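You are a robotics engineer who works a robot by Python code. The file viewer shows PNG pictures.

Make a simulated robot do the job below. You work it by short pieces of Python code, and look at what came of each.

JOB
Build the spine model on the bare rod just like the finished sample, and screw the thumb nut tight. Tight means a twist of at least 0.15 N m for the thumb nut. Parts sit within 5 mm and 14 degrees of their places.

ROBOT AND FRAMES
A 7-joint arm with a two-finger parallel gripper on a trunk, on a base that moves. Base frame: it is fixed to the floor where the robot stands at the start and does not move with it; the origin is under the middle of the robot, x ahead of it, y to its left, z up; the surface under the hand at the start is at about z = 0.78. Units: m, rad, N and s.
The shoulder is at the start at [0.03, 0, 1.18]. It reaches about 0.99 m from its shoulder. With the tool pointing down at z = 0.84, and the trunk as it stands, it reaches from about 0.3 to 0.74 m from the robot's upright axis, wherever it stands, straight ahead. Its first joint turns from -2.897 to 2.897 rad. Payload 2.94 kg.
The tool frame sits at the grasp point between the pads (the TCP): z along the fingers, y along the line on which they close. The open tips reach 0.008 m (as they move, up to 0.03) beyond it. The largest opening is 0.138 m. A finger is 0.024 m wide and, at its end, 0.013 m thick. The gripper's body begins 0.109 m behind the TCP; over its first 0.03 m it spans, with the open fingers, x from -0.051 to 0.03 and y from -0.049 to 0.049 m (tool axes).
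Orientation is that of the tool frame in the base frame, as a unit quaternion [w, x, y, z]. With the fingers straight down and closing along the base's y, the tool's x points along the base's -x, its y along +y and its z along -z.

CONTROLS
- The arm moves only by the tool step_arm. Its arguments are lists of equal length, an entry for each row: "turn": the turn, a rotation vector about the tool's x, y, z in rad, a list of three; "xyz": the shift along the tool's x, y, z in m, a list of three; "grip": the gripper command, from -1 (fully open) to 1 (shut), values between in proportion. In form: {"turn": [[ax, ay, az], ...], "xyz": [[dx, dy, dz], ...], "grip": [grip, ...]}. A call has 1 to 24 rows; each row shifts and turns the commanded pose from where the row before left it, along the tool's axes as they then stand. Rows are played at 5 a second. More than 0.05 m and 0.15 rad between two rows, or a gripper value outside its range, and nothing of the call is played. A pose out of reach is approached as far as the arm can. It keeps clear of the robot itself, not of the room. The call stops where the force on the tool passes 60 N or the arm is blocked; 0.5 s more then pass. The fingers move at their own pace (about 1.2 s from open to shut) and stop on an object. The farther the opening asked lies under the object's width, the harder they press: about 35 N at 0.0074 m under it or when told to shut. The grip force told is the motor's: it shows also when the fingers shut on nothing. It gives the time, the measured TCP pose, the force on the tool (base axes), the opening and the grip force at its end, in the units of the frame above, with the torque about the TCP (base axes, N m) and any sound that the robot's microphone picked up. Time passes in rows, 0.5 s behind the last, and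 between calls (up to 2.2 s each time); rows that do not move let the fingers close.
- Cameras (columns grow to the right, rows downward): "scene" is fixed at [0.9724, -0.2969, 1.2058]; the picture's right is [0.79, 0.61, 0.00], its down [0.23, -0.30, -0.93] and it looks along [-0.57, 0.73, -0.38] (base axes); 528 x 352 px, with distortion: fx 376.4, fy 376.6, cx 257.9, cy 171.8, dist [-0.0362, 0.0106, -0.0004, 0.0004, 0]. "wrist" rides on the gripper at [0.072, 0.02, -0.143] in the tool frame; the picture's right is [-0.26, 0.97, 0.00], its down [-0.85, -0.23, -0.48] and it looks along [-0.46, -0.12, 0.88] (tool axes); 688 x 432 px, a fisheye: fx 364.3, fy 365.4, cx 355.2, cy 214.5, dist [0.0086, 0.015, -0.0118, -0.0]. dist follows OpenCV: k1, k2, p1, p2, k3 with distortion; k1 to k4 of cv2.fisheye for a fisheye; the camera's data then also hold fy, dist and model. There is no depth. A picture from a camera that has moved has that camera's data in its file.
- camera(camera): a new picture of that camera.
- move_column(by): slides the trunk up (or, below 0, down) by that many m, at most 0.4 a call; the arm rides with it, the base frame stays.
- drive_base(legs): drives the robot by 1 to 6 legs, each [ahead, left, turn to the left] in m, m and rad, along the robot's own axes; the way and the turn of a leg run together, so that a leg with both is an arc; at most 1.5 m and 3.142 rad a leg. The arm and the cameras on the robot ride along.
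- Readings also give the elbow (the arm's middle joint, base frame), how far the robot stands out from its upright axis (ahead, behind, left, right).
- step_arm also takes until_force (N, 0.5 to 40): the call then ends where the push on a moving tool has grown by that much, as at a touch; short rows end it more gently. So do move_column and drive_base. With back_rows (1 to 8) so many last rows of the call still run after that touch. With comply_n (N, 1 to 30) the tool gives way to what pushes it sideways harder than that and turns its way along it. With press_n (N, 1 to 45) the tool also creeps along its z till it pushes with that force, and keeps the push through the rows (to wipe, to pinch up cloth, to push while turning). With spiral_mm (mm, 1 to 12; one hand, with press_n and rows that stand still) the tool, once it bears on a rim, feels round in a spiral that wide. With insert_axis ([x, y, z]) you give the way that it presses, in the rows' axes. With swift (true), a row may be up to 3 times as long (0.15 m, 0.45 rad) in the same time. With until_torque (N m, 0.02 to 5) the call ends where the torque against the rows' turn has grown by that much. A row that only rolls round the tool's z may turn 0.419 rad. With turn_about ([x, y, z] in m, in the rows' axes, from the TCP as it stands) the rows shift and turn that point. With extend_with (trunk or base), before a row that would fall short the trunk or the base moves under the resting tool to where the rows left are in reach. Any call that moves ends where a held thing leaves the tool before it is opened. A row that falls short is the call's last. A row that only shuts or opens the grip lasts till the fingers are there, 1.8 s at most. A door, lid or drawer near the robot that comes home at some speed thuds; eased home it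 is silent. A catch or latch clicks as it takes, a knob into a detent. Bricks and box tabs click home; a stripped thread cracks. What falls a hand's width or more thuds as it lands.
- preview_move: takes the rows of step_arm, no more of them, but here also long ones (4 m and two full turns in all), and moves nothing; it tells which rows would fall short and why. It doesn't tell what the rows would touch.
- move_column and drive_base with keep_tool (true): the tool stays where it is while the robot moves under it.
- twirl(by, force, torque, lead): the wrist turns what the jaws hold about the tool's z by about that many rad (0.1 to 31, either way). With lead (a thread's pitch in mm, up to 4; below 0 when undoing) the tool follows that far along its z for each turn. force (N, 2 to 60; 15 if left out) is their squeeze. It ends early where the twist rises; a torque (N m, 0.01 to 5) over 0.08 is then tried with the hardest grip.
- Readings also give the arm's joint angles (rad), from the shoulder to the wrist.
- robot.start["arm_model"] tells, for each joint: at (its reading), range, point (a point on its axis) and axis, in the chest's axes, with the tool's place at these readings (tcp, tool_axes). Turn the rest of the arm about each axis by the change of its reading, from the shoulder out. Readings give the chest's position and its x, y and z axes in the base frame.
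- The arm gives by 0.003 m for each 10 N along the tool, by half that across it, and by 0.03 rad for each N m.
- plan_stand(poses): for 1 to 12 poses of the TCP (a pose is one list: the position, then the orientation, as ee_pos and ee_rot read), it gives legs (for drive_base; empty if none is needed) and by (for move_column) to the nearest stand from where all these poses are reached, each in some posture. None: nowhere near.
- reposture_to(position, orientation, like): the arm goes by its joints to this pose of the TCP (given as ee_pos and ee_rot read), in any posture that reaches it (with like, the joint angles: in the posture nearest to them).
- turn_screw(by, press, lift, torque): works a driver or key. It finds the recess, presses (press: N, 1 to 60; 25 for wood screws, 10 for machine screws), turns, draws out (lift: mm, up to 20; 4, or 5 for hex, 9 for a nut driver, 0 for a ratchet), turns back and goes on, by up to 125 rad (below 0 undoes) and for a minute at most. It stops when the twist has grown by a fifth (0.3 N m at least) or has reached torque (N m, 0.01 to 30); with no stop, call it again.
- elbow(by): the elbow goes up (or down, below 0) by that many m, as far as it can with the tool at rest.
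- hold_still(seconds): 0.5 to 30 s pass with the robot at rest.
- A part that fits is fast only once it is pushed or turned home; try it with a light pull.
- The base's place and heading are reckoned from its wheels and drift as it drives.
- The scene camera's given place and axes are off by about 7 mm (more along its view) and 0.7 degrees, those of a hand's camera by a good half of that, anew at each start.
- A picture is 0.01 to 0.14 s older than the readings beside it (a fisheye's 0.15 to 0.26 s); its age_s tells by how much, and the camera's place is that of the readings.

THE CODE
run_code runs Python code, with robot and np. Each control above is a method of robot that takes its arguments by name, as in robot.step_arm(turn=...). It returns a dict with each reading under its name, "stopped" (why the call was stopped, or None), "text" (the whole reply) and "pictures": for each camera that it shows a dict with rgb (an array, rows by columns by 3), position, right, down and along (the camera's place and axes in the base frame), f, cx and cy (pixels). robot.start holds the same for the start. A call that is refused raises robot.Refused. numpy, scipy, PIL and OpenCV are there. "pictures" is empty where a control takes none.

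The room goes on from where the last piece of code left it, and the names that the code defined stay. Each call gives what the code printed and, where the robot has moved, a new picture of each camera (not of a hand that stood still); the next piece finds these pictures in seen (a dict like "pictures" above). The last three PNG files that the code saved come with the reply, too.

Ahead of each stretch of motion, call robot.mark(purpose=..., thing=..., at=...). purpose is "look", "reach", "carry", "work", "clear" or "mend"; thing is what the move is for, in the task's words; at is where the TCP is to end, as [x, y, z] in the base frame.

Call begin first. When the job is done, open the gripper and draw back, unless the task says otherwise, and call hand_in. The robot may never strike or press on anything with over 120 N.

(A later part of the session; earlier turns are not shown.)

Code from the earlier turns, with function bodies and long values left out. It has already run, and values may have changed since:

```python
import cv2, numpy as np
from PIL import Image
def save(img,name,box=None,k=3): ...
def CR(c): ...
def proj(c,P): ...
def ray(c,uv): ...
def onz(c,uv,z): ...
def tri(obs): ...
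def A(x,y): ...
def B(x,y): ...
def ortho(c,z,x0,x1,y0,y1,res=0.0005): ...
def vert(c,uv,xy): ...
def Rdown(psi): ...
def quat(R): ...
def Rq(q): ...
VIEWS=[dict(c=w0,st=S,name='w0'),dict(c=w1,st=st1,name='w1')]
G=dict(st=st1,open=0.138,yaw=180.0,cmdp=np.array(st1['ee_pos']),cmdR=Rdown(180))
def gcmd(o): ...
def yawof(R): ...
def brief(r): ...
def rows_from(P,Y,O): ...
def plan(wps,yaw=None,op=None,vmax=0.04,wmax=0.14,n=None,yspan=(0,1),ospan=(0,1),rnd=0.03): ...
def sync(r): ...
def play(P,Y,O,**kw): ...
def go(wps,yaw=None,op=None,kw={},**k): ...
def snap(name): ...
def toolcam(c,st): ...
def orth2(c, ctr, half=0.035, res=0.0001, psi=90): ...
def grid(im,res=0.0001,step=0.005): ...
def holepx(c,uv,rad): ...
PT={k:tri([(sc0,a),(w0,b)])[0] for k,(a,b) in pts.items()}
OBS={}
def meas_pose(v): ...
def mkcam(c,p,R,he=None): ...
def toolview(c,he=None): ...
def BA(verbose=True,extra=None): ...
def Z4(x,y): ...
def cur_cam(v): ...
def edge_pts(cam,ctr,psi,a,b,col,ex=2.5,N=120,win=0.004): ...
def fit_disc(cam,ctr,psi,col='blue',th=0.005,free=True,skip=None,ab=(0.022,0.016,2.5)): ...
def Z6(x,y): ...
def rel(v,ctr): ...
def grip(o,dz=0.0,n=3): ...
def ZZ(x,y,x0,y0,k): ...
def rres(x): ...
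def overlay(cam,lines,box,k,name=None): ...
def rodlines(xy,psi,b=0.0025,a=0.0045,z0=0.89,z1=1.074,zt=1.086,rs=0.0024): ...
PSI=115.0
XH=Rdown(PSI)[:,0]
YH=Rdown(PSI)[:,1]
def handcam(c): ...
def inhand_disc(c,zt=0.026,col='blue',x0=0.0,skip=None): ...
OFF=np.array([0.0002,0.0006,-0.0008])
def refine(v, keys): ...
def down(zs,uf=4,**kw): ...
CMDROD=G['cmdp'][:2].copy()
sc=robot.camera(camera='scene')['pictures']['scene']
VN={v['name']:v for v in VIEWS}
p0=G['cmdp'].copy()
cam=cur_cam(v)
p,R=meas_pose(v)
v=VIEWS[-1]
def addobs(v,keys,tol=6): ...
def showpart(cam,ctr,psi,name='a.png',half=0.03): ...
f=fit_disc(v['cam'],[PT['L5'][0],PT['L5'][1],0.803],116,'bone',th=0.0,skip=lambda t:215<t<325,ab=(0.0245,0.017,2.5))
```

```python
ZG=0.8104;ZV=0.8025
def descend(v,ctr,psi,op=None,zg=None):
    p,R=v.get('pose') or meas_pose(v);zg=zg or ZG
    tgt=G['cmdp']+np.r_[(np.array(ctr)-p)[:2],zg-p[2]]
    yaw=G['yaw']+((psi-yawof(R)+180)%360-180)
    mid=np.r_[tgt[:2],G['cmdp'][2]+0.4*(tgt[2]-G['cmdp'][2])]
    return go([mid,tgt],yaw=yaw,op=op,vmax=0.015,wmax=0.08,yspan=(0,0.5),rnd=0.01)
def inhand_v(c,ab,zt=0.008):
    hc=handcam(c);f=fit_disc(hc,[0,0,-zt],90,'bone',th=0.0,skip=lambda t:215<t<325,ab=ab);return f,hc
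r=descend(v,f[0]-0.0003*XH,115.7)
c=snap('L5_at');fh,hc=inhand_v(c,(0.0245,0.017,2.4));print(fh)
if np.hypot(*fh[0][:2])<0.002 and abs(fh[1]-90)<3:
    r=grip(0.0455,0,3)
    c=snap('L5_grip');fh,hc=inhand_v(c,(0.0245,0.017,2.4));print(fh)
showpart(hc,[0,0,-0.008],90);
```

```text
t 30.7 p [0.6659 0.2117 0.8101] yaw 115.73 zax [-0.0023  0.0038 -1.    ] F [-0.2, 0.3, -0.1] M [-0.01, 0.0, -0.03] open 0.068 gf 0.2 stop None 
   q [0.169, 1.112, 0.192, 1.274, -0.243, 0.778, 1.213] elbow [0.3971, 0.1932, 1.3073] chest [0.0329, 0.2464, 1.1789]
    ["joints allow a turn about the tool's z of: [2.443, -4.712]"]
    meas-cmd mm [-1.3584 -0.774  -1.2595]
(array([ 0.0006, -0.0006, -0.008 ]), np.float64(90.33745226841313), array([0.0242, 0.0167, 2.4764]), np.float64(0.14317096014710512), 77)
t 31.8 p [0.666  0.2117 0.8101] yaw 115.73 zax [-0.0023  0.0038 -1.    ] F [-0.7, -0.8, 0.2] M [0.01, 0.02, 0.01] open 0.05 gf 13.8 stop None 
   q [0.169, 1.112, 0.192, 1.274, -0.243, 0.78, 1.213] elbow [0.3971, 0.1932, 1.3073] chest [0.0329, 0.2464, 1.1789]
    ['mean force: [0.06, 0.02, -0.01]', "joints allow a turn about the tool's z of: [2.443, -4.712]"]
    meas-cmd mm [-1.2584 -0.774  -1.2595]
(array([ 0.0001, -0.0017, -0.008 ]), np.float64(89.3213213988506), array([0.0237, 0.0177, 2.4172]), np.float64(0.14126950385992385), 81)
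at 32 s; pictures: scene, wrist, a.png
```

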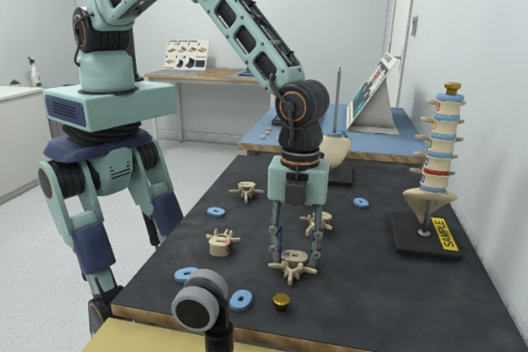

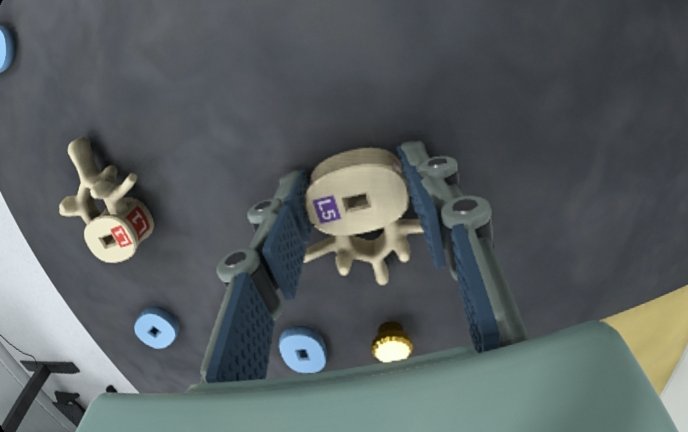

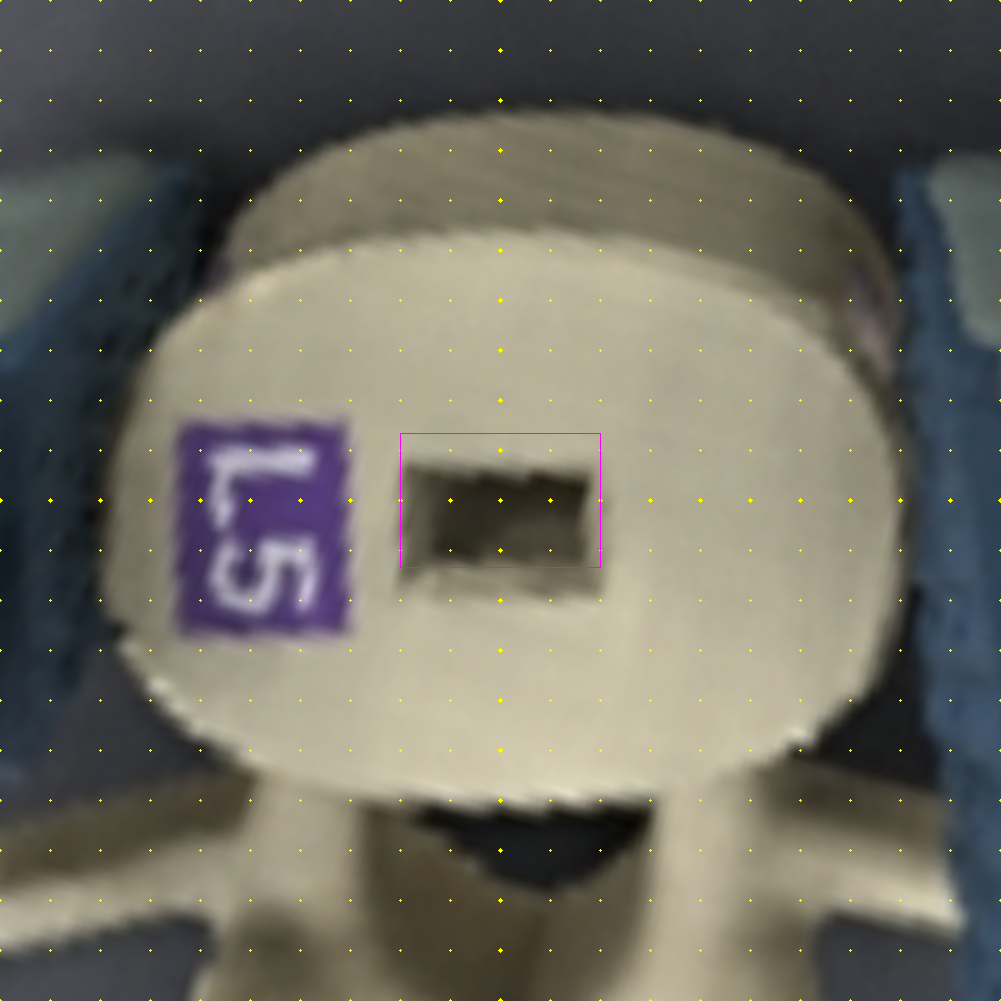

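```python
def labpx(cam,P,rad=0.010):
    uv=proj(cam,P)[0];d=np.linalg.norm(P-cam['position']);rp=rad*364/d
    im=cam['rgb'].astype(float);R_=int(rp)+2;x0,y0=np.round(uv).astype(int)
    X,Y=np.meshgrid(np.arange(x0-R_,x0+R_+1),np.arange(y0-R_,y0+R_+1));p=im[y0-R_:y0+R_+1,x0-R_:x0+R_+1]
    Q=onz(cam,np.c_[X.ravel(),Y.ravel()],P[2]);m=(np.linalg.norm(Q-P,axis=1)<rad).reshape(X.shape)
    s=(p[...,2]-p[...,1])/p.sum(2);bg=np.percentile(s[m],10);hi=np.percentile(s[m],90);w=np.clip((s-bg)/(hi-bg)*2-0.3,0,1)*m
    return np.array([(w*X).sum(),(w*Y).sum()])/w.sum()
VN={v['name']:v for v in VIEWS}
lab=f[0]-0.0145*YH
ob=[(VN[n]['cam'],labpx(VN[n]['cam'],lab)) for n in ('w0','rod1','rod2','L5_hi')];print(tri(ob))
ROD=PT['tip'].copy();print(ROD)
robot.mark(purpose='carry',thing='vertebra L5',at=[0.499,0.671,0.987])
hover=np.r_[CMDROD,1.0865+0.0345+0.012]-0.028*XH
p0=G['cmdp'].copy()
r=go([p0+[0,0,0.07],hover-0.13*XH+[0,0,0.0],hover],yaw=115,vmax=0.045,rnd=0.07)
c=snap('L5_hov');fh,hc=inhand_v(c,(0.0245,0.017,2.4));print(fh);showpart(hc,[0,0,-0.008],90);
```

```text
(array([0.6536, 0.2049, 0.8012]), [array([ 0.2, -0.2]), array([-0.3,  0.2]), array([0.4, 0. ]), array([-0.1,  0.2])])
[0.499  0.6706 1.0865]
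t 35.4 p [0.5101 0.645  1.1328] yaw 114.65 zax [-0.0017  0.0011 -1.    ] F [-0.5, 0.4, -1.5] M [0.0, -0.05, 0.01] open 0.05 gf 13.3 stop None 
   q [-0.559, 0.686, 0.309, 1.1, -0.194, 1.382, 1.977] elbow [0.2705, 0.3897, 1.4355] chest [0.0329, 0.2467, 1.179]
    ["joints allow a turn about the tool's z of: [1.222, -5.411]"]
    meas-cmd mm [-0.5333  0.1766 -0.2   ]
(array([ 0.0002, -0.0017, -0.008 ]), np.float64(88.90605375956089), array([0.0237, 0.0202, 2.0977]), np.float64(0.1406655140788475), 53)
at 35 s; pictures: scene, wrist, a.png
```

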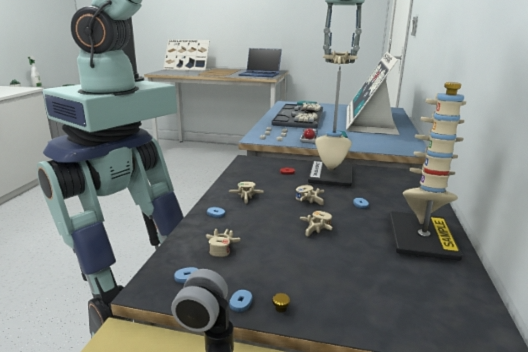

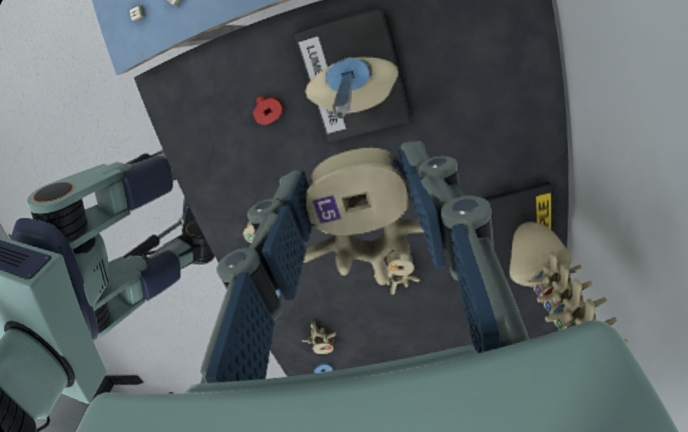

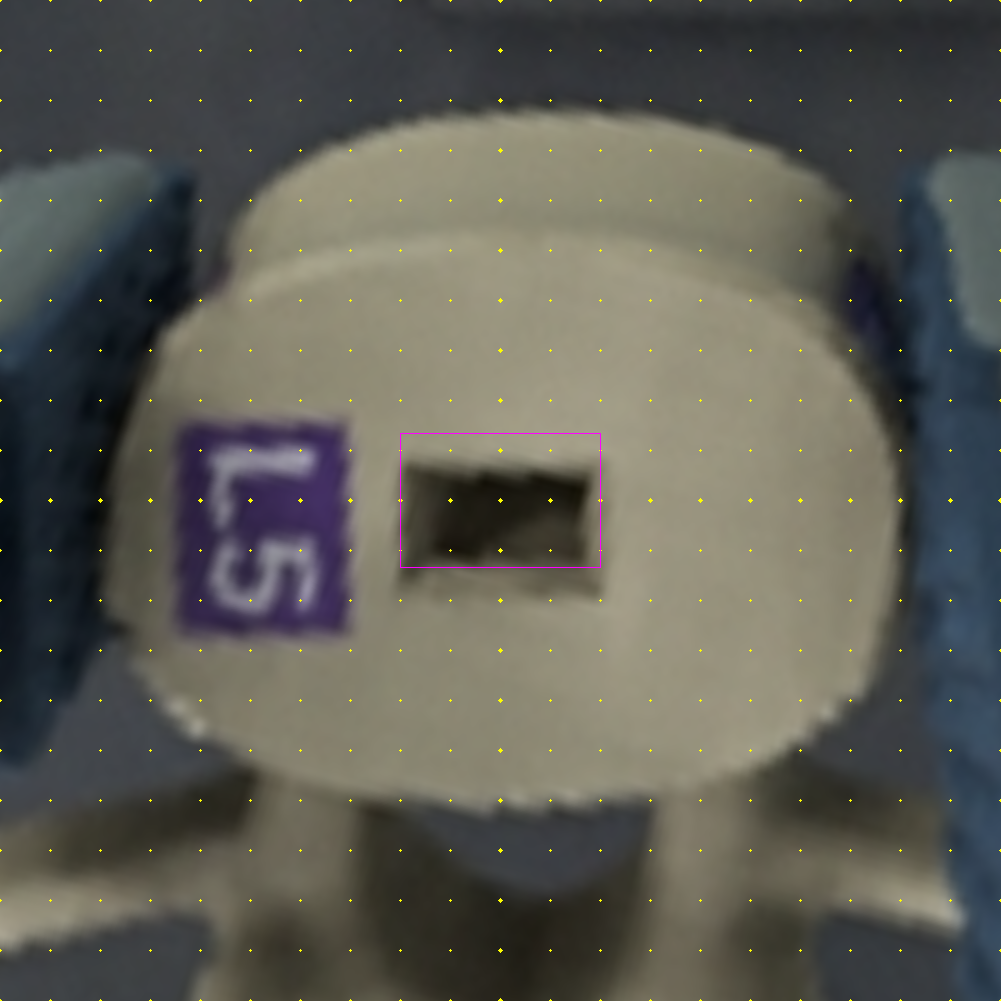

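```python
v=VIEWS[-1];cam=refine(v,['red','L1']);print(v['pose'][0]-v['cmdp'],yawof(v['pose'][1]))
L=rodlines(ROD[:2],PSI,0.0025,0.0042,z0=0.899)
overlay(cam,L,(318,58,368,135),14,'a.png');
save(seen['scene']['rgb'],'b.png',(310,20,380,90),12)
```

```text
refined ['L1'] [ 1.2 -0.5  0.7 -3.6 -0.6  1. ] res [0.1 0.2]
[0.0008 0.0004 0.0007] 114.75973688930182
at 35 s; pictures: a.png, b.png
```

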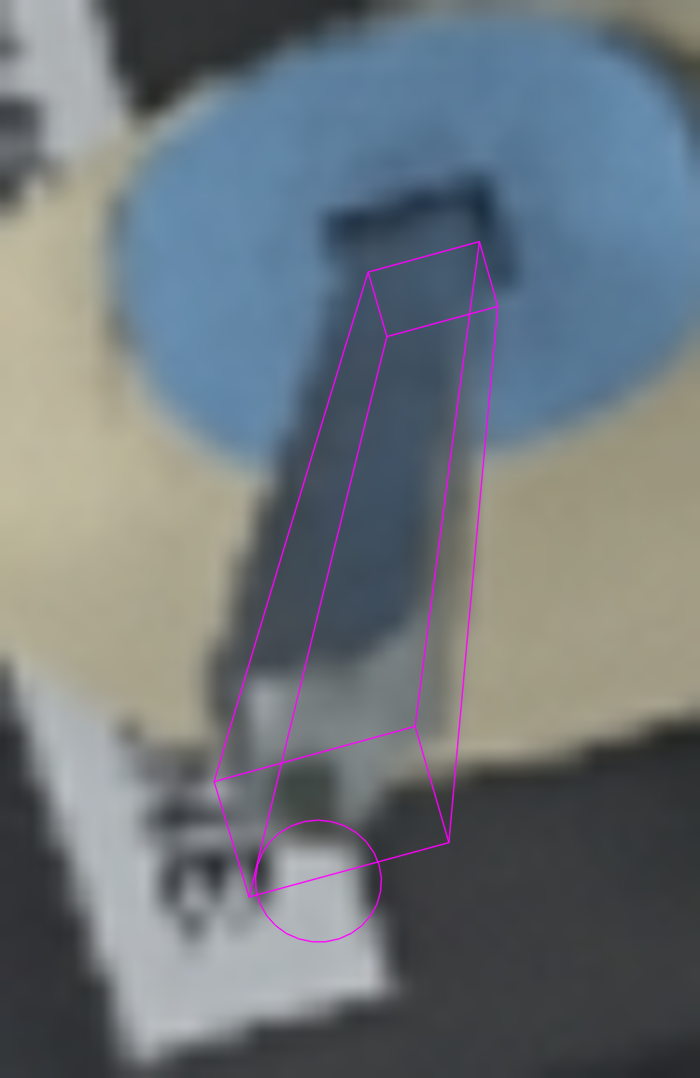

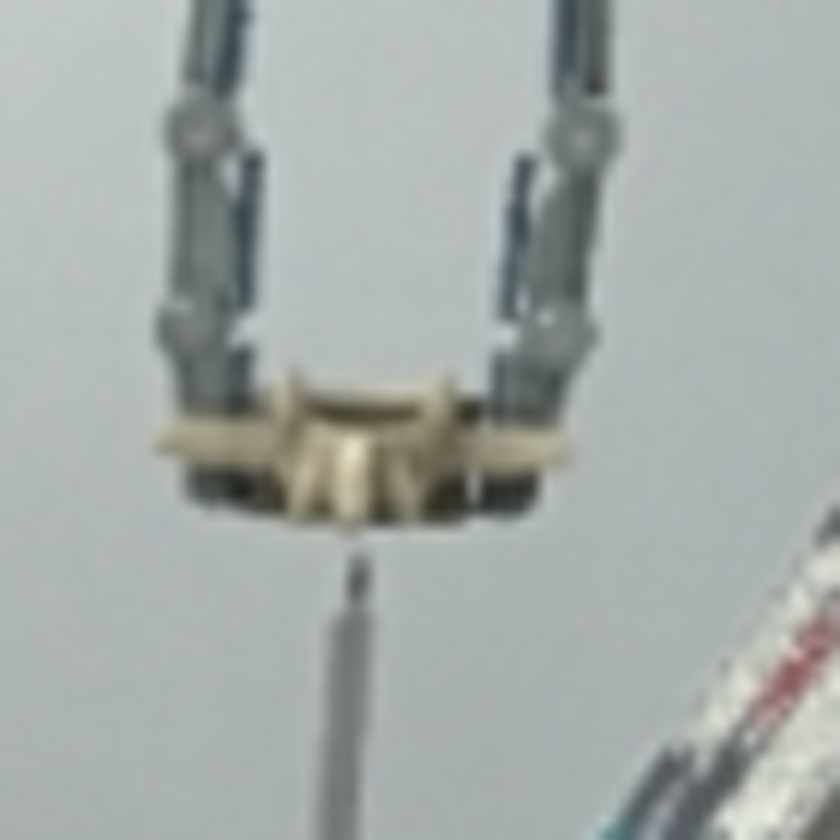

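```python
c=snap('L5_hov2');v=VIEWS[-1];print(c['position'],VIEWS[-2]['c']['position'],c['age_s'])
for cc in (VIEWS[-2]['c'],seen['wrist'],c): print(holepx(cc,(267,110),4.5),holepx(cc,(322,346),3))
cam=cur_cam(v);print(proj(cam,[PT['red'],PT['L1']]))
overlay(cam,L,(318,58,368,135),14,'a.png');
```

```text
[0.4987 0.7199 1.2763] [0.4987 0.7199 1.2763] 0.186
[267.0551 111.1274] [322.6279 348.0484]
[267.0628 111.1235] [322.6059 348.041 ]
[267.06  111.125] [322.6018 348.0513]
[[268.6781 114.4197]
 [323.7671 349.7762]]
at 35 s; pictures: a.png
```

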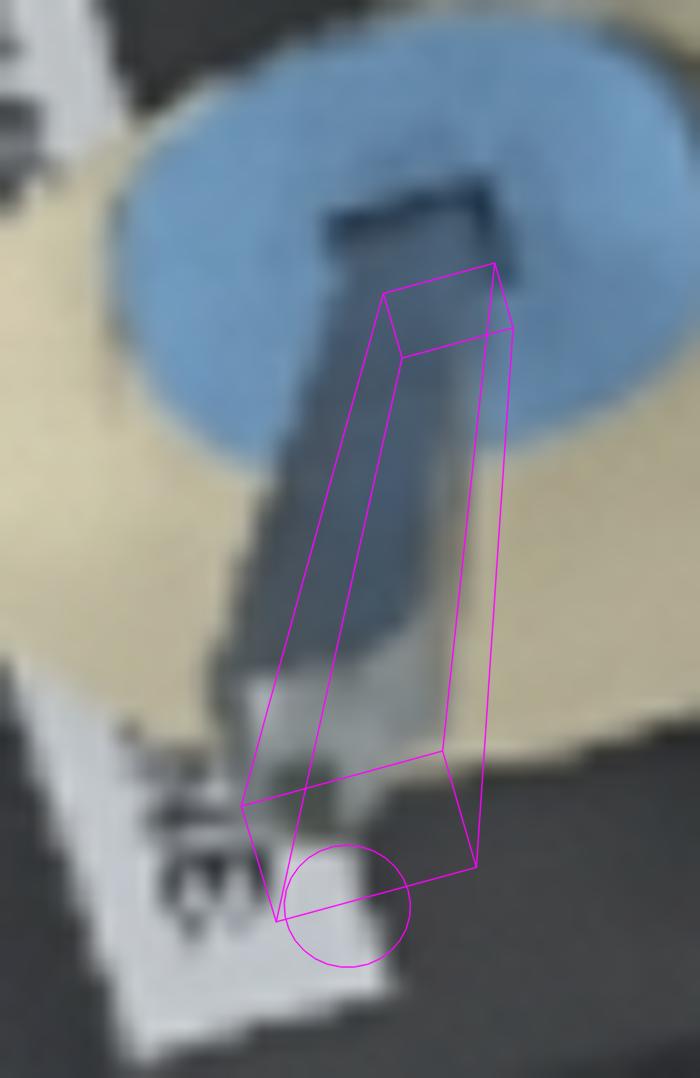

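```python
r=robot.hold_still(seconds=0.5);G['st']=r;brief(r);print(r['robot x, y, heading'],r['chest axes'])
c=snap('L5_hov3');v=VIEWS[-1];print(c['position'],c['age_s'])
print(holepx(c,(267,112),4.5),holepx(c,(322,348),3))
cam=cur_cam(v);print(proj(cam,[PT['red'],PT['L1']]))
overlay(cam,L,(318,58,368,135),14,'a.png');
for v_ in VIEWS: print(v_['name'],v_['st']['robot x, y, heading'],v_['st']['chest position'],v_['st']['chest axes'][0],v_['st']['chest axes'][2])
```

```text
t 35.9 p [0.5102 0.6445 1.1332] yaw 114.65 zax [-0.0012  0.0055 -1.    ] F [0.5, 0.6, -0.3] M [-0.01, 0.01, 0.04] open 0.05 gf 14.0 stop None 
   q [-0.557, 0.684, 0.309, 1.101, -0.194, 1.381, 1.976] elbow [0.2712, 0.3894, 1.4389] chest [0.0329, 0.2464, 1.179]
    ['mean force: [-0.32, 0.04, -0.33]']
[0.0313, 0.2447, -0.0] [[1.0, 0.0003, 0.0], [-0.0003, 1.0, 0.0], [0.0, 0.0, 1.0]]
[0.4999 0.7181 1.2757] 0.196
[267.9441 114.6508] [322.9843 350.3642]
[[268.0479 114.6057]
 [323.197  350.5235]]
w0 [0.0003, -0.0017, 0.0] [0.0001, 0.0001, 1.1803] [1.0, 0.0, 0.0] [0.0, 0.0, 1.0]
w1 [0.0312, 0.2444, -0.0] [0.0334, 0.2453, 1.18] [1.0, 0.0003, 0.0] [0.0, -0.0004, 1.0]
dA_hi [0.0313, 0.2447, -0.0] [0.035, 0.2461, 1.18] [1.0, 0.0003, 0.0] [0.0, 0.0, 1.0]
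dA_lo [0.0313, 0.2447, -0.0] [0.0351, 0.2462, 1.1797] [1.0, 0.0003, -0.0001] [0.0001, 0.0001, 1.0]
dA_lo2 [0.0313, 0.2447, -0.0] [0.0351, 0.2462, 1.1797] [1.0, 0.0003, -0.0001] [0.0001, 0.0001, 1.0]
dA_lo3 [0.0313, 0.2447, -0.0] [0.035, 0.246, 1.1797] [1.0, 0.0003, 0.0] [0.0, -0.0001, 1.0]
dA_lo4 [0.0313, 0.2447, -0.0] [0.035, 0.246, 1.1797] [1.0, 0.0003, 0.0] [0.0, -0.0001, 1.0]
dA_touch [0.0313, 0.2447, -0.0] [0.035, 0.2461, 1.1797] [1.0, 0.0003, 0.0] [0.0, 0.0, 1.0]
dA_grip [0.0313, 0.2447, -0.0] [0.035, 0.2461, 1.1797] [1.0, 0.0003, 0.0] [0.0, 0.0, 1.0]
rod1 [0.0313, 0.2447, -0.0] [0.035, 0.2461, 1.1799] [1.0, 0.0003, 0.0] [0.0, 0.0, 1.0]
rod2 [0.0313, 0.2447, -0.0] [0.035, 0.2461, 1.1799] [1.0, 0.0003, 0.0] [0.0, 0.0, 1.0]
rod3 [0.0313, 0.2447, -0.0] [0.0349, 0.2461, 1.1799] [1.0, 0.0003, 0.0] [0.0, 0.0, 1.0]
rod4 [0.0313, 0.2447, -0.0] [0.035, 0.2462, 1.1799] [1.0, 0.0003, 0.0] [0.0, 0.0001, 1.0]
rel1 [0.0313, 0.2447, -0.0] [0.0349, 0.2461, 1.1799] [1.0, 0.0003, 0.0] [0.0, 0.0, 1.0]
L5_hi [0.0313, 0.2447, -0.0] [0.0327, 0.2464, 1.1787] [1.0, 0.0003, 0.0002] [-0.0002, 0.0, 1.0]
L5_at [0.0313, 0.2447, -0.0] [0.0329, 0.2464, 1.1789] [1.0, 0.0003, 0.0] [0.0, 0.0, 1.0]
L5_grip [0.0313, 0.2447, -0.0] [0.0329, 0.2464, 1.1789] [1.0, 0.0003, 0.0] [0.0, 0.0, 1.0]
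L5_hov [0.0313, 0.2447, -0.0] [0.0329, 0.2467, 1.179] [1.0, 0.0003, -0.0001] [0.0001, 0.0003, 1.0]
L5_hov2 [0.0313, 0.2447, -0.0] [0.0329, 0.2467, 1.179] [1.0, 0.0003, -0.0001] [0.0001, 0.0003, 1.0]
L5_hov3 [0.0313, 0.2447, -0.0] [0.0329, 0.2464, 1.179] [1.0, 0.0003, 0.0] [0.0, 0.0, 1.0]
at 36 s; pictures: scene, wrist, a.png
```

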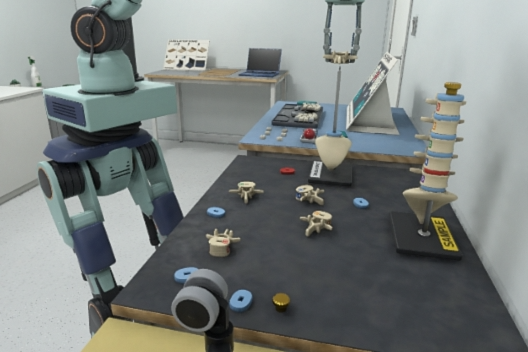

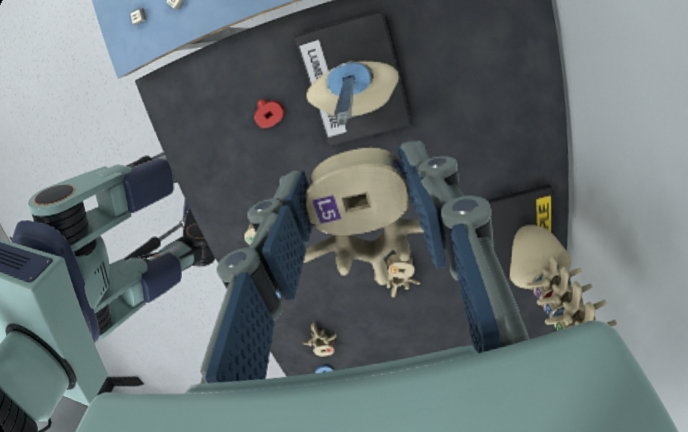

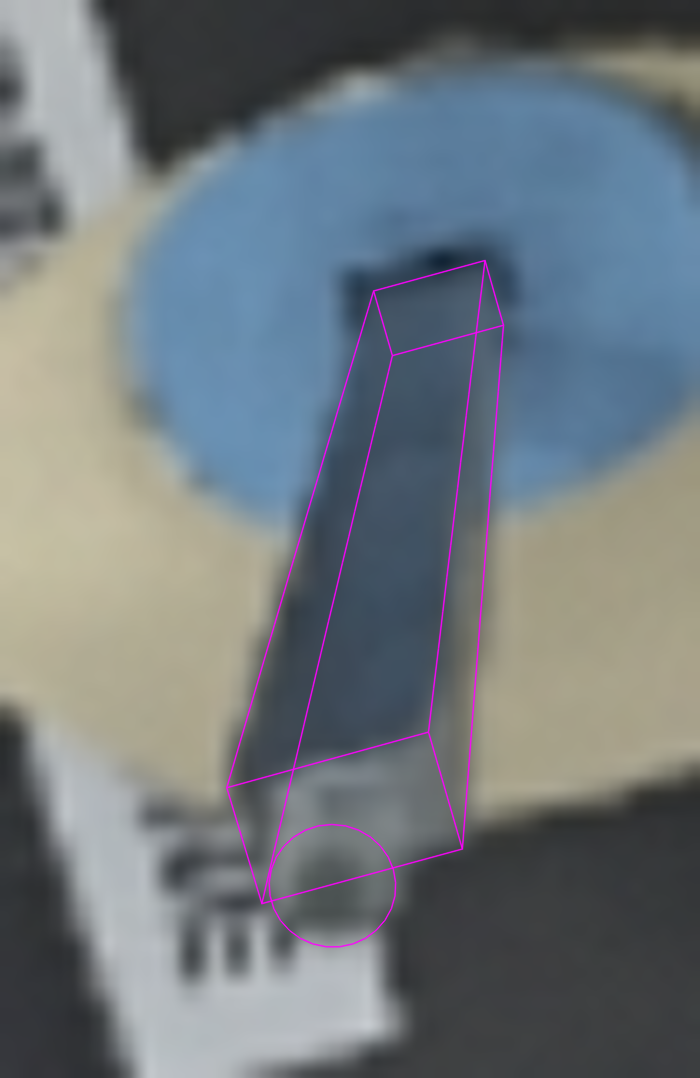

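```python
def plan(wps,yaw=None,op=None,vmax=0.04,wmax=0.14,n=None,yspan=(0,1),ospan=(0,1),rnd=0.03,settle=1):
    W=np.array([G['cmdp']]+[np.array(w,float) for w in wps]);pts=[W[0]]
    for i in range(1,len(W)-1):
        a=W[i-1]-W[i];b=W[i+1]-W[i];la=np.linalg.norm(a);lb=np.linalg.norm(b)
        ra=min(rnd,la*0.5);rb=min(rnd,lb*0.5)
        for t in np.linspace(0,1,12): pts.append(W[i]+(1-t)**2*a/la*ra+t*t*b/lb*rb)
    pts.append(W[-1]);pts=np.array(pts)
    s=np.r_[0,np.cumsum(np.linalg.norm(np.diff(pts,axis=0),axis=1)+1e-9)];L_=s[-1]
    y0=G['yaw'];y1=y0 if yaw is None else yaw;o0=G['open'];o1=o0 if op is None else op
    def prof(n):
        k=np.arange(1,n+1);v_=np.minimum(1,np.minimum(k/2.5,((n+1-k)/3.5)**1.3));return np.cumsum(v_)/v_.sum()
    N=n or 2
    while True:
        f_=prof(N);P=np.c_[[np.interp(f_*L_,s,pts[:,j]) for j in range(3)]].T
        Y=y0+(y1-y0)*np.clip((f_-yspan[0])/(yspan[1]-yspan[0]),0,1)
        dp=np.linalg.norm(np.diff(np.r_[[W[0]],P],axis=0),axis=1).max();dy=np.abs(np.diff(np.r_[y0,Y])).max()
        if dp<=vmax and np.radians(dy)<=wmax: break
        N+=1
    O=o0+(o1-o0)*np.clip((f_-ospan[0])/(ospan[1]-ospan[0]),0,1)
    for i in range(settle): P=np.r_[P,P[-1:]];Y=np.r_[Y,Y[-1]];O=np.r_[O,O[-1]]
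    return P,Y,O
cam=refine(v,['red','L1','L2']);p,R=v['pose'];print('pose-cmd',(p-v['cmdp'])*1000,yawof(R))
hole=np.array([-0.0023,0.0002])
def hole_err(v,hole,z=0.03):
    p,R=v['pose'];h=p+R@np.r_[hole,z];return (ROD-h)[:2]
e=hole_err(v,hole);tgt=np.r_[G['cmdp'][:2]+e,1.0865+0.0345+0.003];print(tgt)
r=go([np.r_[tgt[:2],G['cmdp'][2]-0.003],tgt],yaw=115.2,vmax=0.014,rnd=0.01)
c=snap('L5_over');v=VIEWS[-1];cam=refine(v,['red','L1','L2']);e=hole_err(v,hole);print('err tool xy mm',e@XH[:2]*1000,e@YH[:2]*1000,yawof(v['pose'][1]))
overlay(cam,L,(300,80,410,240),7,'a.png');
```

```text
refined ['red', 'L1', 'L2'] [-0.  -0.   0.1 -0.3 -0.2 -0.5] res [ 0.1 -0.1  0.1  0.1 -1.2  0.1]
pose-cmd [ 0.2786 -0.1056 -0.1786] 114.69900486752132
[0.4977 0.6726 1.124 ]
t 37.4 p [0.4985 0.6741 1.1229] yaw 115.16 zax [-0.0023  0.0038 -1.    ] F [1.6, -0.1, -0.6] M [0.01, 0.03, -0.01] open 0.05 gf 13.7 stop None 
   q [-0.614, 0.724, 0.307, 1.061, -0.201, 1.382, 2.016] elbow [0.2716, 0.4051, 1.4271] chest [0.0329, 0.2464, 1.179]
    ["joints allow a turn about the tool's z of: [1.047, -5.411]"]
    meas-cmd mm [ 0.8415  1.5381 -1.1   ]
refined ['red', 'L1', 'L2'] [-0.1 -0.4  1.  -1.6 -0.1  0. ] res [-0.  -0.1  0.3  0.1 -0.2  0.3]
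err tool xy mm -0.5079499066945333 -0.8730287986526759 115.18049924543625
at 37 s; pictures: scene, wrist, a.png
```

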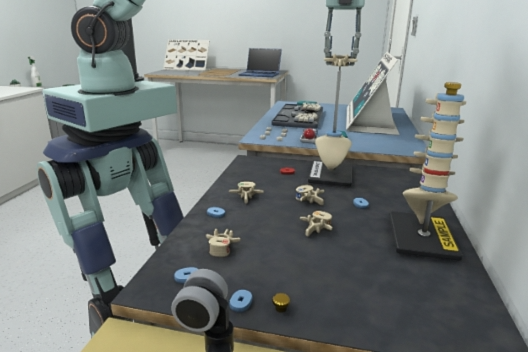

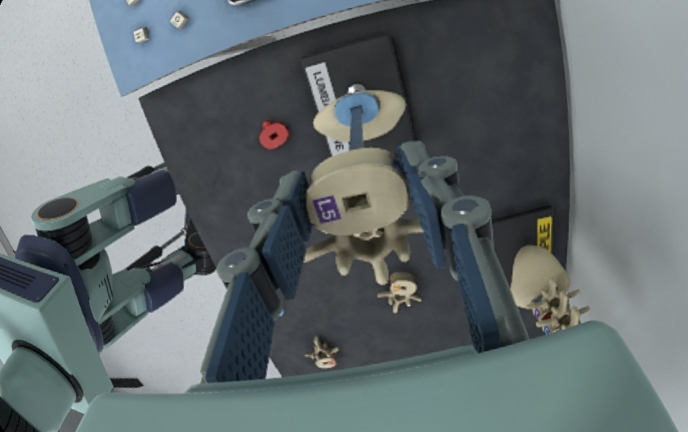

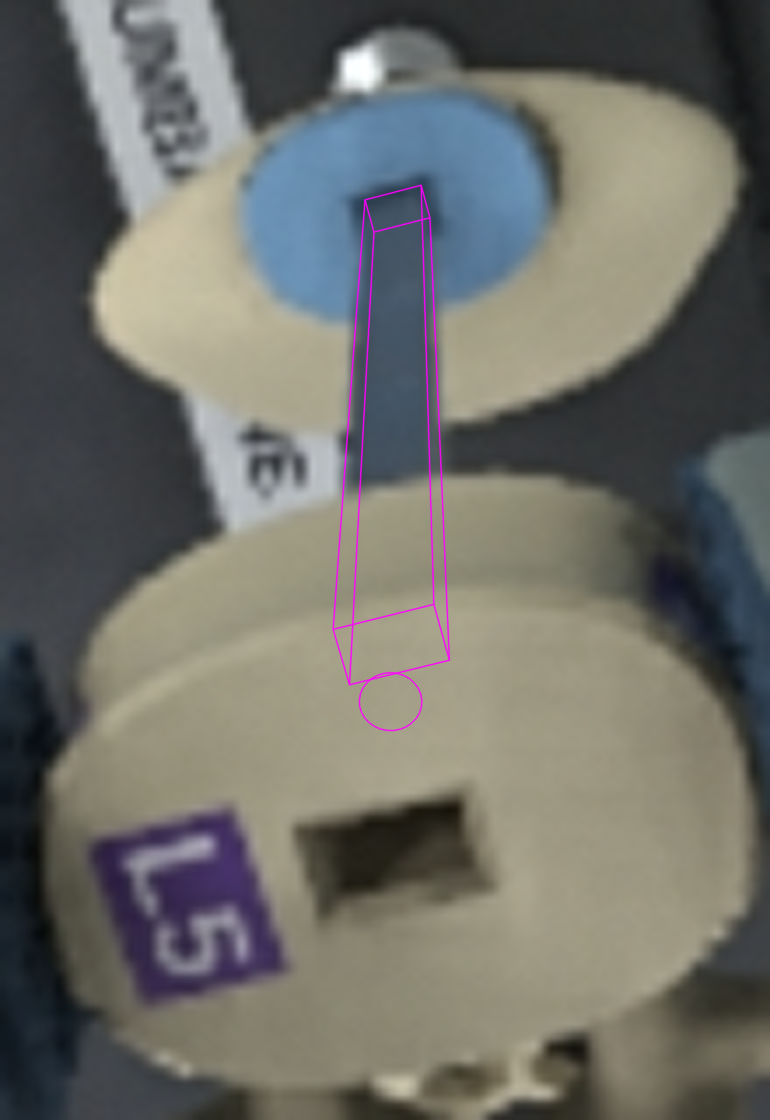

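```python
def thread(dxy,zend,uf=4,slow=0.027):
    xy=G['cmdp'][:2]+np.array(dxy)[:2];z0=G['cmdp'][2]
    zs=list(z0-np.arange(1,int(round(slow/0.003))+1)*0.003)
    zs=[z for z in zs if z>zend+0.0029]
    z1=zs[-1]
    if z1-zend>0.012:
        n=min(24-len(zs)-2,int(np.ceil((z1-zend-0.005)/0.005)));zs+=list(np.linspace(z1,zend+0.005,n+1)[1:])+[zend+0.0025,zend]
    else: zs+=list(np.linspace(z1,zend,int(np.ceil((z1-zend)/0.0025))+1)[1:])
    P=np.array([np.r_[xy,z] for z in zs]);return play(P,np.full(len(P),G['yaw']),np.full(len(P),G['open']),until_force=uf)
r=thread(-0.0001*XH-0.0006*YH,0.985)
```

```text
t 44.3 p [0.4978 0.6721 0.9861] yaw 115.16 zax [-0.0023  0.0038 -1.    ] F [-0.8, -0.1, -0.2] M [0.01, 0.01, 0.04] open 0.05 gf 13.5 stop None 
   q [-0.609, 0.843, 0.284, 1.258, -0.237, 1.073, 2.047] elbow [0.2977, 0.4223, 1.3929] chest [0.0336, 0.2461, 1.1797]
    ["joints allow a turn about the tool's z of: [1.571, -5.411]"]
    meas-cmd mm [ 0.643  -0.1177  1.1   ]
at 44 s; pictures: scene, wrist
```

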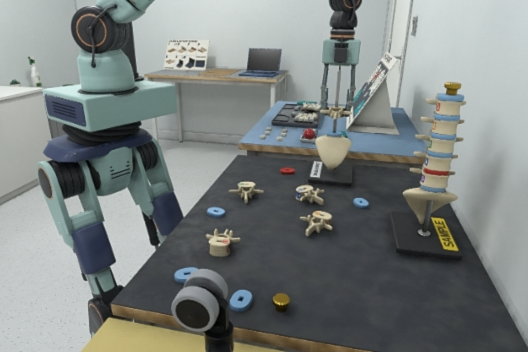

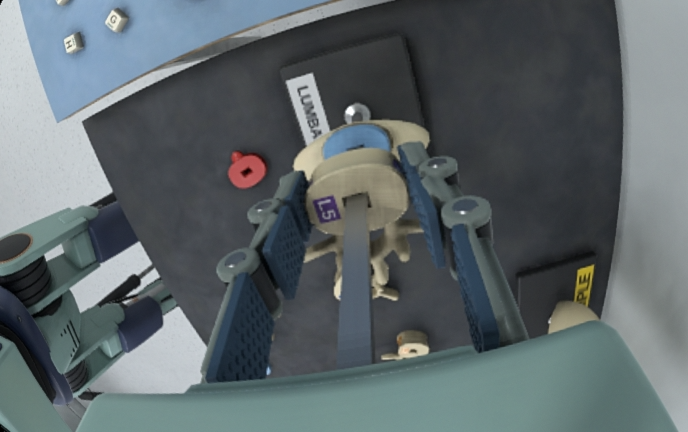

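```python
robot.mark(purpose='clear',thing='vertebra L5',at=[0.498,0.672,0.986])
r=grip(0.060,0,2)
def scene(name='a.png',box=(300,50,390,180),k=8):
    sc=robot.camera(camera='scene')['pictures']['scene'];save(sc['rgb'],name,box,k);return sc
scene()
VN={v['name']:v for v in VIEWS}
for n in ('dA_hi','dA_lo2'): print(fit_disc(VN[n]['cam'],[0.3955,0.5927,0.784],131,'red',th=0.004,skip=lambda t:60<t<120))
```

```text
t 45.1 p [0.4979 0.6719 0.9854] yaw 115.16 zax [-0.0023  0.0038 -1.    ] F [0.1, -0.3, 0.1] M [0.0, -0.02, 0.01] open 0.0599 gf 0.0 stop None 
   q [-0.609, 0.841, 0.284, 1.26, -0.237, 1.072, 2.047] elbow [0.2977, 0.4223, 1.3929] chest [0.0335, 0.246, 1.1797]
    ['mean force: [-0.13, -0.21, -0.22]', "joints allow a turn about the tool's z of: [1.571, -5.411]"]
    meas-cmd mm [ 0.743  -0.3177  0.4   ]
(array([0.3952, 0.5925, 0.784 ]), np.float64(130.71624942823976), array([0.0219, 0.0161, 2.3942]), np.float64(0.0464102761226171), 100)
(array([0.395 , 0.5927, 0.784 ]), np.float64(130.09832456336397), array([0.0217, 0.0161, 2.3966]), np.float64(0.05507333821471536), 100)
at 45 s; pictures: scene, wrist, a.png
```

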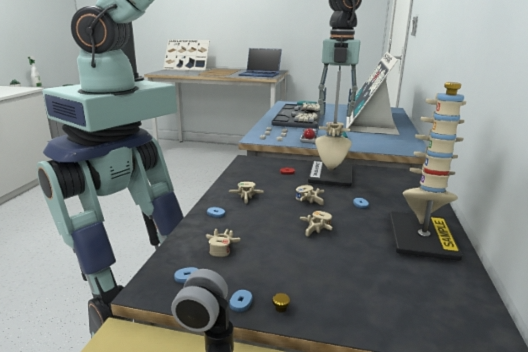

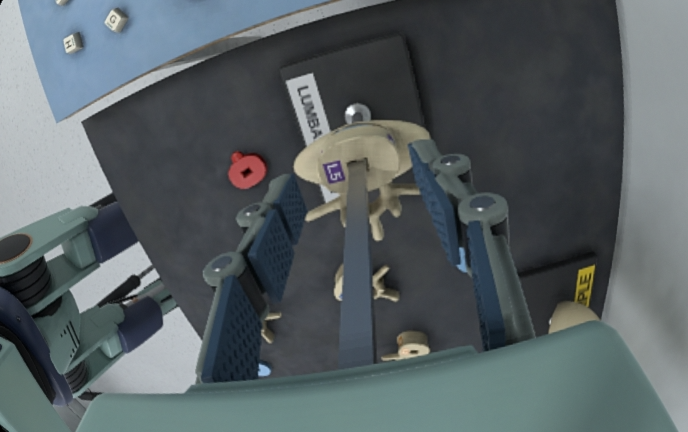

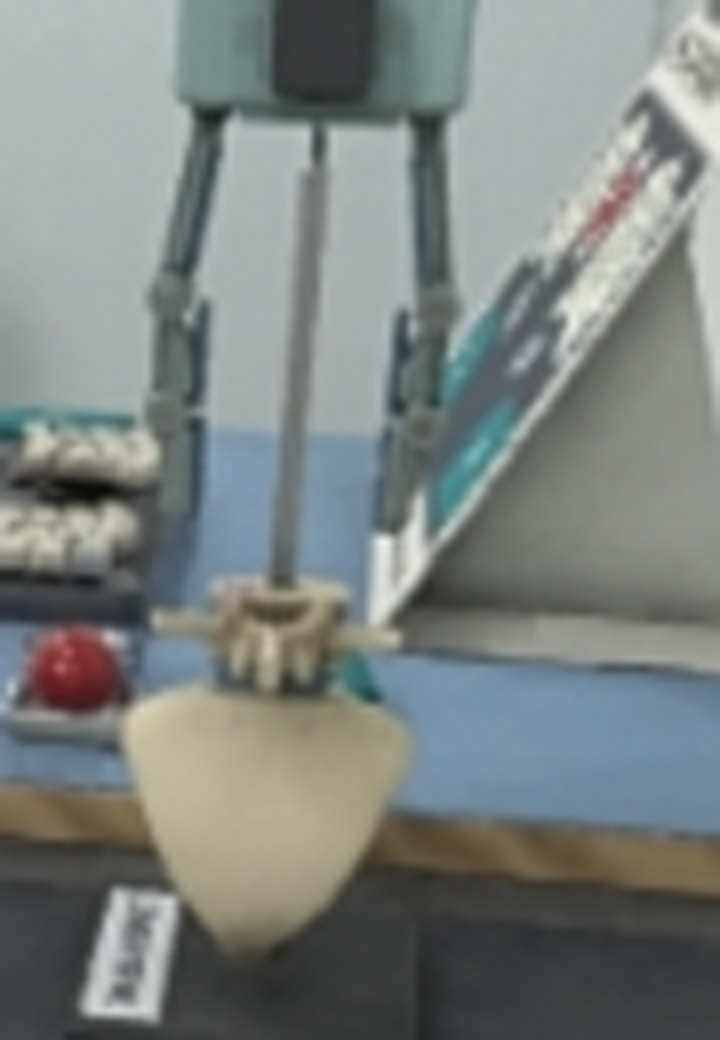

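```python
p0=G['cmdp'].copy();rd=np.array([0.3951,0.5926,0.784])
robot.mark(purpose='reach',thing='red disc',at=[0.395,0.593,0.81])
r=go([p0-0.05*XH+[0,0,0.035],np.r_[rd[:2],1.01],np.r_[rd[:2]-[0.0003,0.0005],0.84]],yaw=130.4,op=0.060,yspan=(0.2,0.8),vmax=0.035,rnd=0.035)
c=snap('red_hi');v=VIEWS[-1];cam=cur_cam(v);p,R=meas_pose(v)
f=fit_disc(cam,rd,130.4,'red',th=0.004,skip=lambda t:60<t<120);print(f,rel(v,f[0]))
showpart(cam,f[0],f[1]);
```

```text
t 48.0 p [0.3932 0.5928 0.8407] yaw 130.46 zax [-0.0053 -0.002  -1.    ] F [0.7, 0.1, -0.2] M [0.02, -0.01, 0.0] open 0.0599 gf 0.0 stop None 
   q [-0.6, 0.827, 0.262, 1.836, -0.382, 0.531, 1.981] elbow [0.2933, 0.4138, 1.4002] chest [0.0335, 0.246, 1.1792]
    ["joints allow a turn about the tool's z of: [2.094, -5.585]"]
    meas-cmd mm [-1.6  0.7  0.7]
(array([0.3947, 0.592 , 0.784 ]), np.float64(130.40627036471415), array([0.0216, 0.0163, 2.3501]), np.float64(0.06651274009707747), 100) [-0.0009 -0.0001  0.0564]
at 48 s; pictures: scene, wrist, a.png
```

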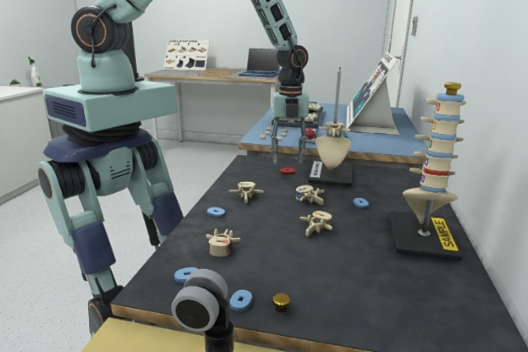

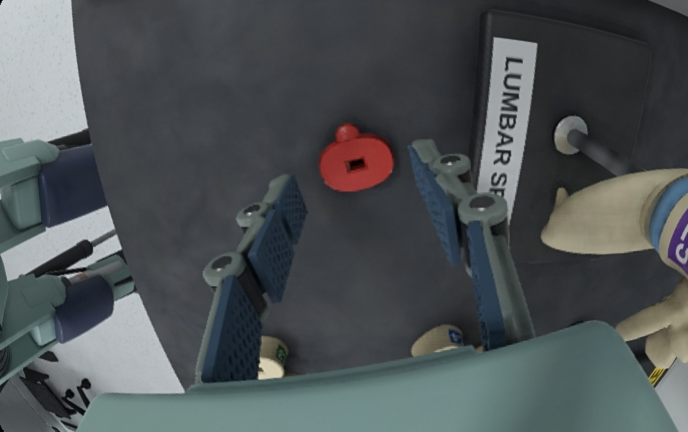

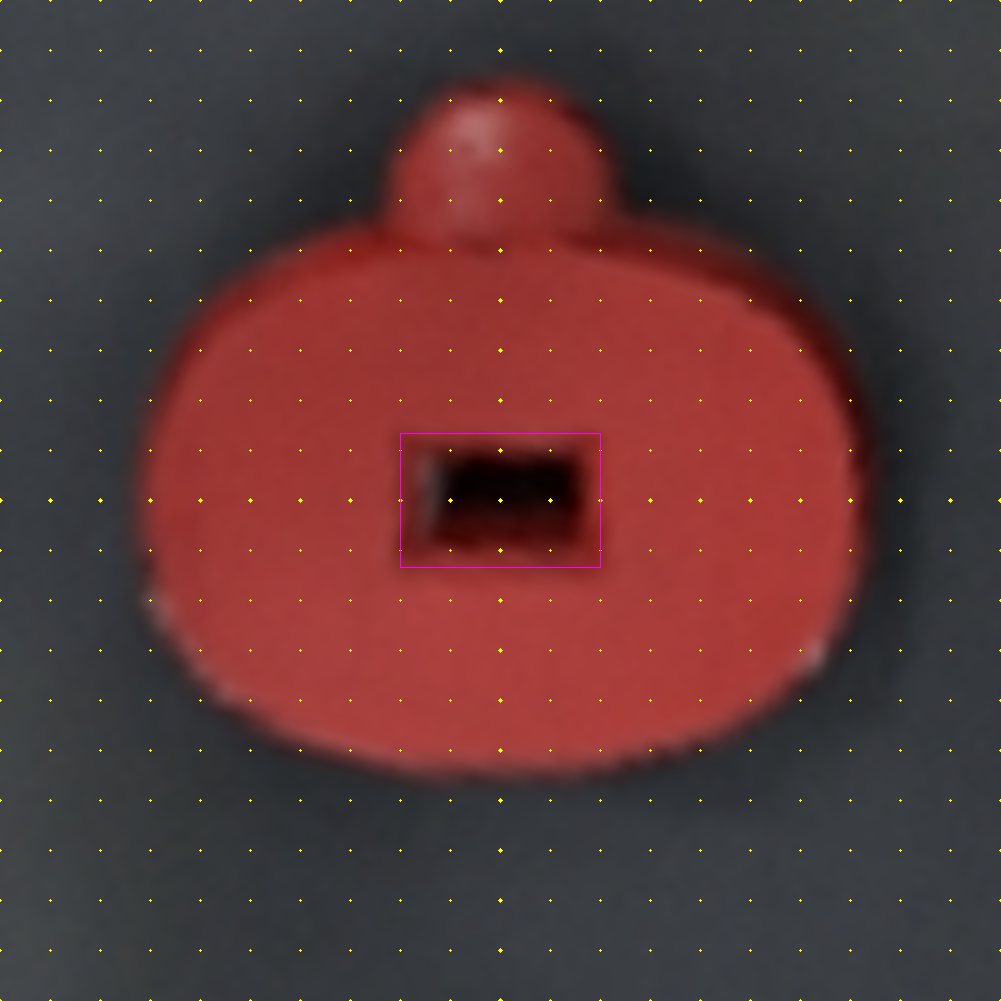

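```python
def go_turn(wps,yaw,op=None,N=23,first=0,last=21,**k):
    P,Y,O=plan(wps,None,op,n=N,**k);n=len(P);y0=G['yaw']
    w=np.zeros(n);w[first:last]=1;w[first]=0.6;w[last-1]=0.6
    Y=y0+(yaw-y0)*np.cumsum(w)/w.sum();print('rows',n,'max turn',np.radians(np.abs(np.diff(np.r_[y0,Y])).max()))
    return P,Y,O
r=descend(v,f[0],f[1])
c=snap('red_at');fh,hc=inhand_disc(c,0.0262,'red',skip=lambda t:60<t<120);print(fh)
assert np.hypot(*fh[0][:2])<0.002 and abs(fh[1]-90)<3
r=grip(0.040,0,3)
c=snap('red_grip');fh,hc=inhand_disc(c,0.0262,'red',skip=lambda t:60<t<120);print(fh)
assert 0.041<r['opening']<0.047
robot.mark(purpose='carry',thing='red disc',at=[0.499,0.671,0.986])
hover=np.r_[ROD[:2],1.0865+0.0345+0.012]+0.026*XH
p0=G['cmdp'].copy()
pl=go_turn([np.r_[p0[:2],1.14],hover],295,first=1,last=22,vmax=0.045,rnd=0.07)
r=play(*pl)
c=snap('red_hov');v=VIEWS[-1];cam=cur_cam(v)
L=rodlines(ROD[:2],PSI,0.0025,0.0042,z0=0.925)
overlay(cam,L,(310,58,390,215),8,'a.png');
fh,hc=inhand_disc(c,0.0262,'red',skip=lambda t:60<t<120);print(fh);showpart(hc,[0,0,-0.0262],90,'b.png');
```

```text
t 48.9 p [0.3945 0.5923 0.8095] yaw 130.31 zax [-0.0045 -0.0001 -1.    ] F [-0.4, 0.4, -0.6] M [-0.02, -0.02, -0.01] open 0.0599 gf 0.0 stop None 
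   q [-0.623, 0.894, 0.232, 1.817, -0.393, 0.48, 1.99] elbow [0.3051, 0.4293, 1.3798] chest [0.0335, 0.246, 1.1793]
    ["joints allow a turn about the tool's z of: [2.269, -5.585]"]
    meas-cmd mm [-0.6263  1.0393 -0.5152]
(array([ 0.0012,  0.0014, -0.0262]), np.float64(91.14778110807033), array([0.0213, 0.0164, 2.3828]), np.float64(0.04351851519772584), 66)
t 50.1 p [0.3945 0.5923 0.8098] yaw 130.31 zax [-0.0045 -0.0001 -1.    ] F [-0.7, -0.6, 0.5] M [-0.03, 0.02, 0.0] open 0.0447 gf 16.8 stop None 
   q [-0.623, 0.894, 0.232, 1.817, -0.393, 0.48, 1.99] elbow [0.3051, 0.4293, 1.3798] chest [0.0335, 0.246, 1.1792]
    ['mean force: [-0.07, -0.2, -0.24]', "joints allow a turn about the tool's z of: [2.269, -5.585]"]
    meas-cmd mm [-0.6263  1.0393 -0.2152]
(array([ 0.0002,  0.0004, -0.0262]), np.float64(91.53615941277867), array([0.0211, 0.0166, 2.4757]), np.float64(0.046934378167501394), 66)
rows 24 max turn 0.14223592891334103
t 55.2 p [0.4895 0.6953 1.1329] yaw -65.09 zax [ 0. -0. -1.] F [-0.5, -0.4, 0.4] M [-0.01, -0.03, 0.0] open 0.0447 gf 17.0 stop None 
   q [-0.374, 0.922, 1.023, 0.981, -0.747, 1.562, -0.845] elbow [0.3296, 0.3813, 1.3824] chest [0.0335, 0.246, 1.1794]
    ["joints allow a turn about the tool's z of: [4.189, -2.269]"]
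    meas-cmd mm [ 1.4457  1.155  -0.1   ]
(array([ 0.0005,  0.0004, -0.0262]), np.float64(91.84222346590988), array([0.0217, 0.0167, 2.328 ]), np.float64(0.06965068642746261), 66)
at 55 s; pictures: scene, wrist, a.png, b.png
```

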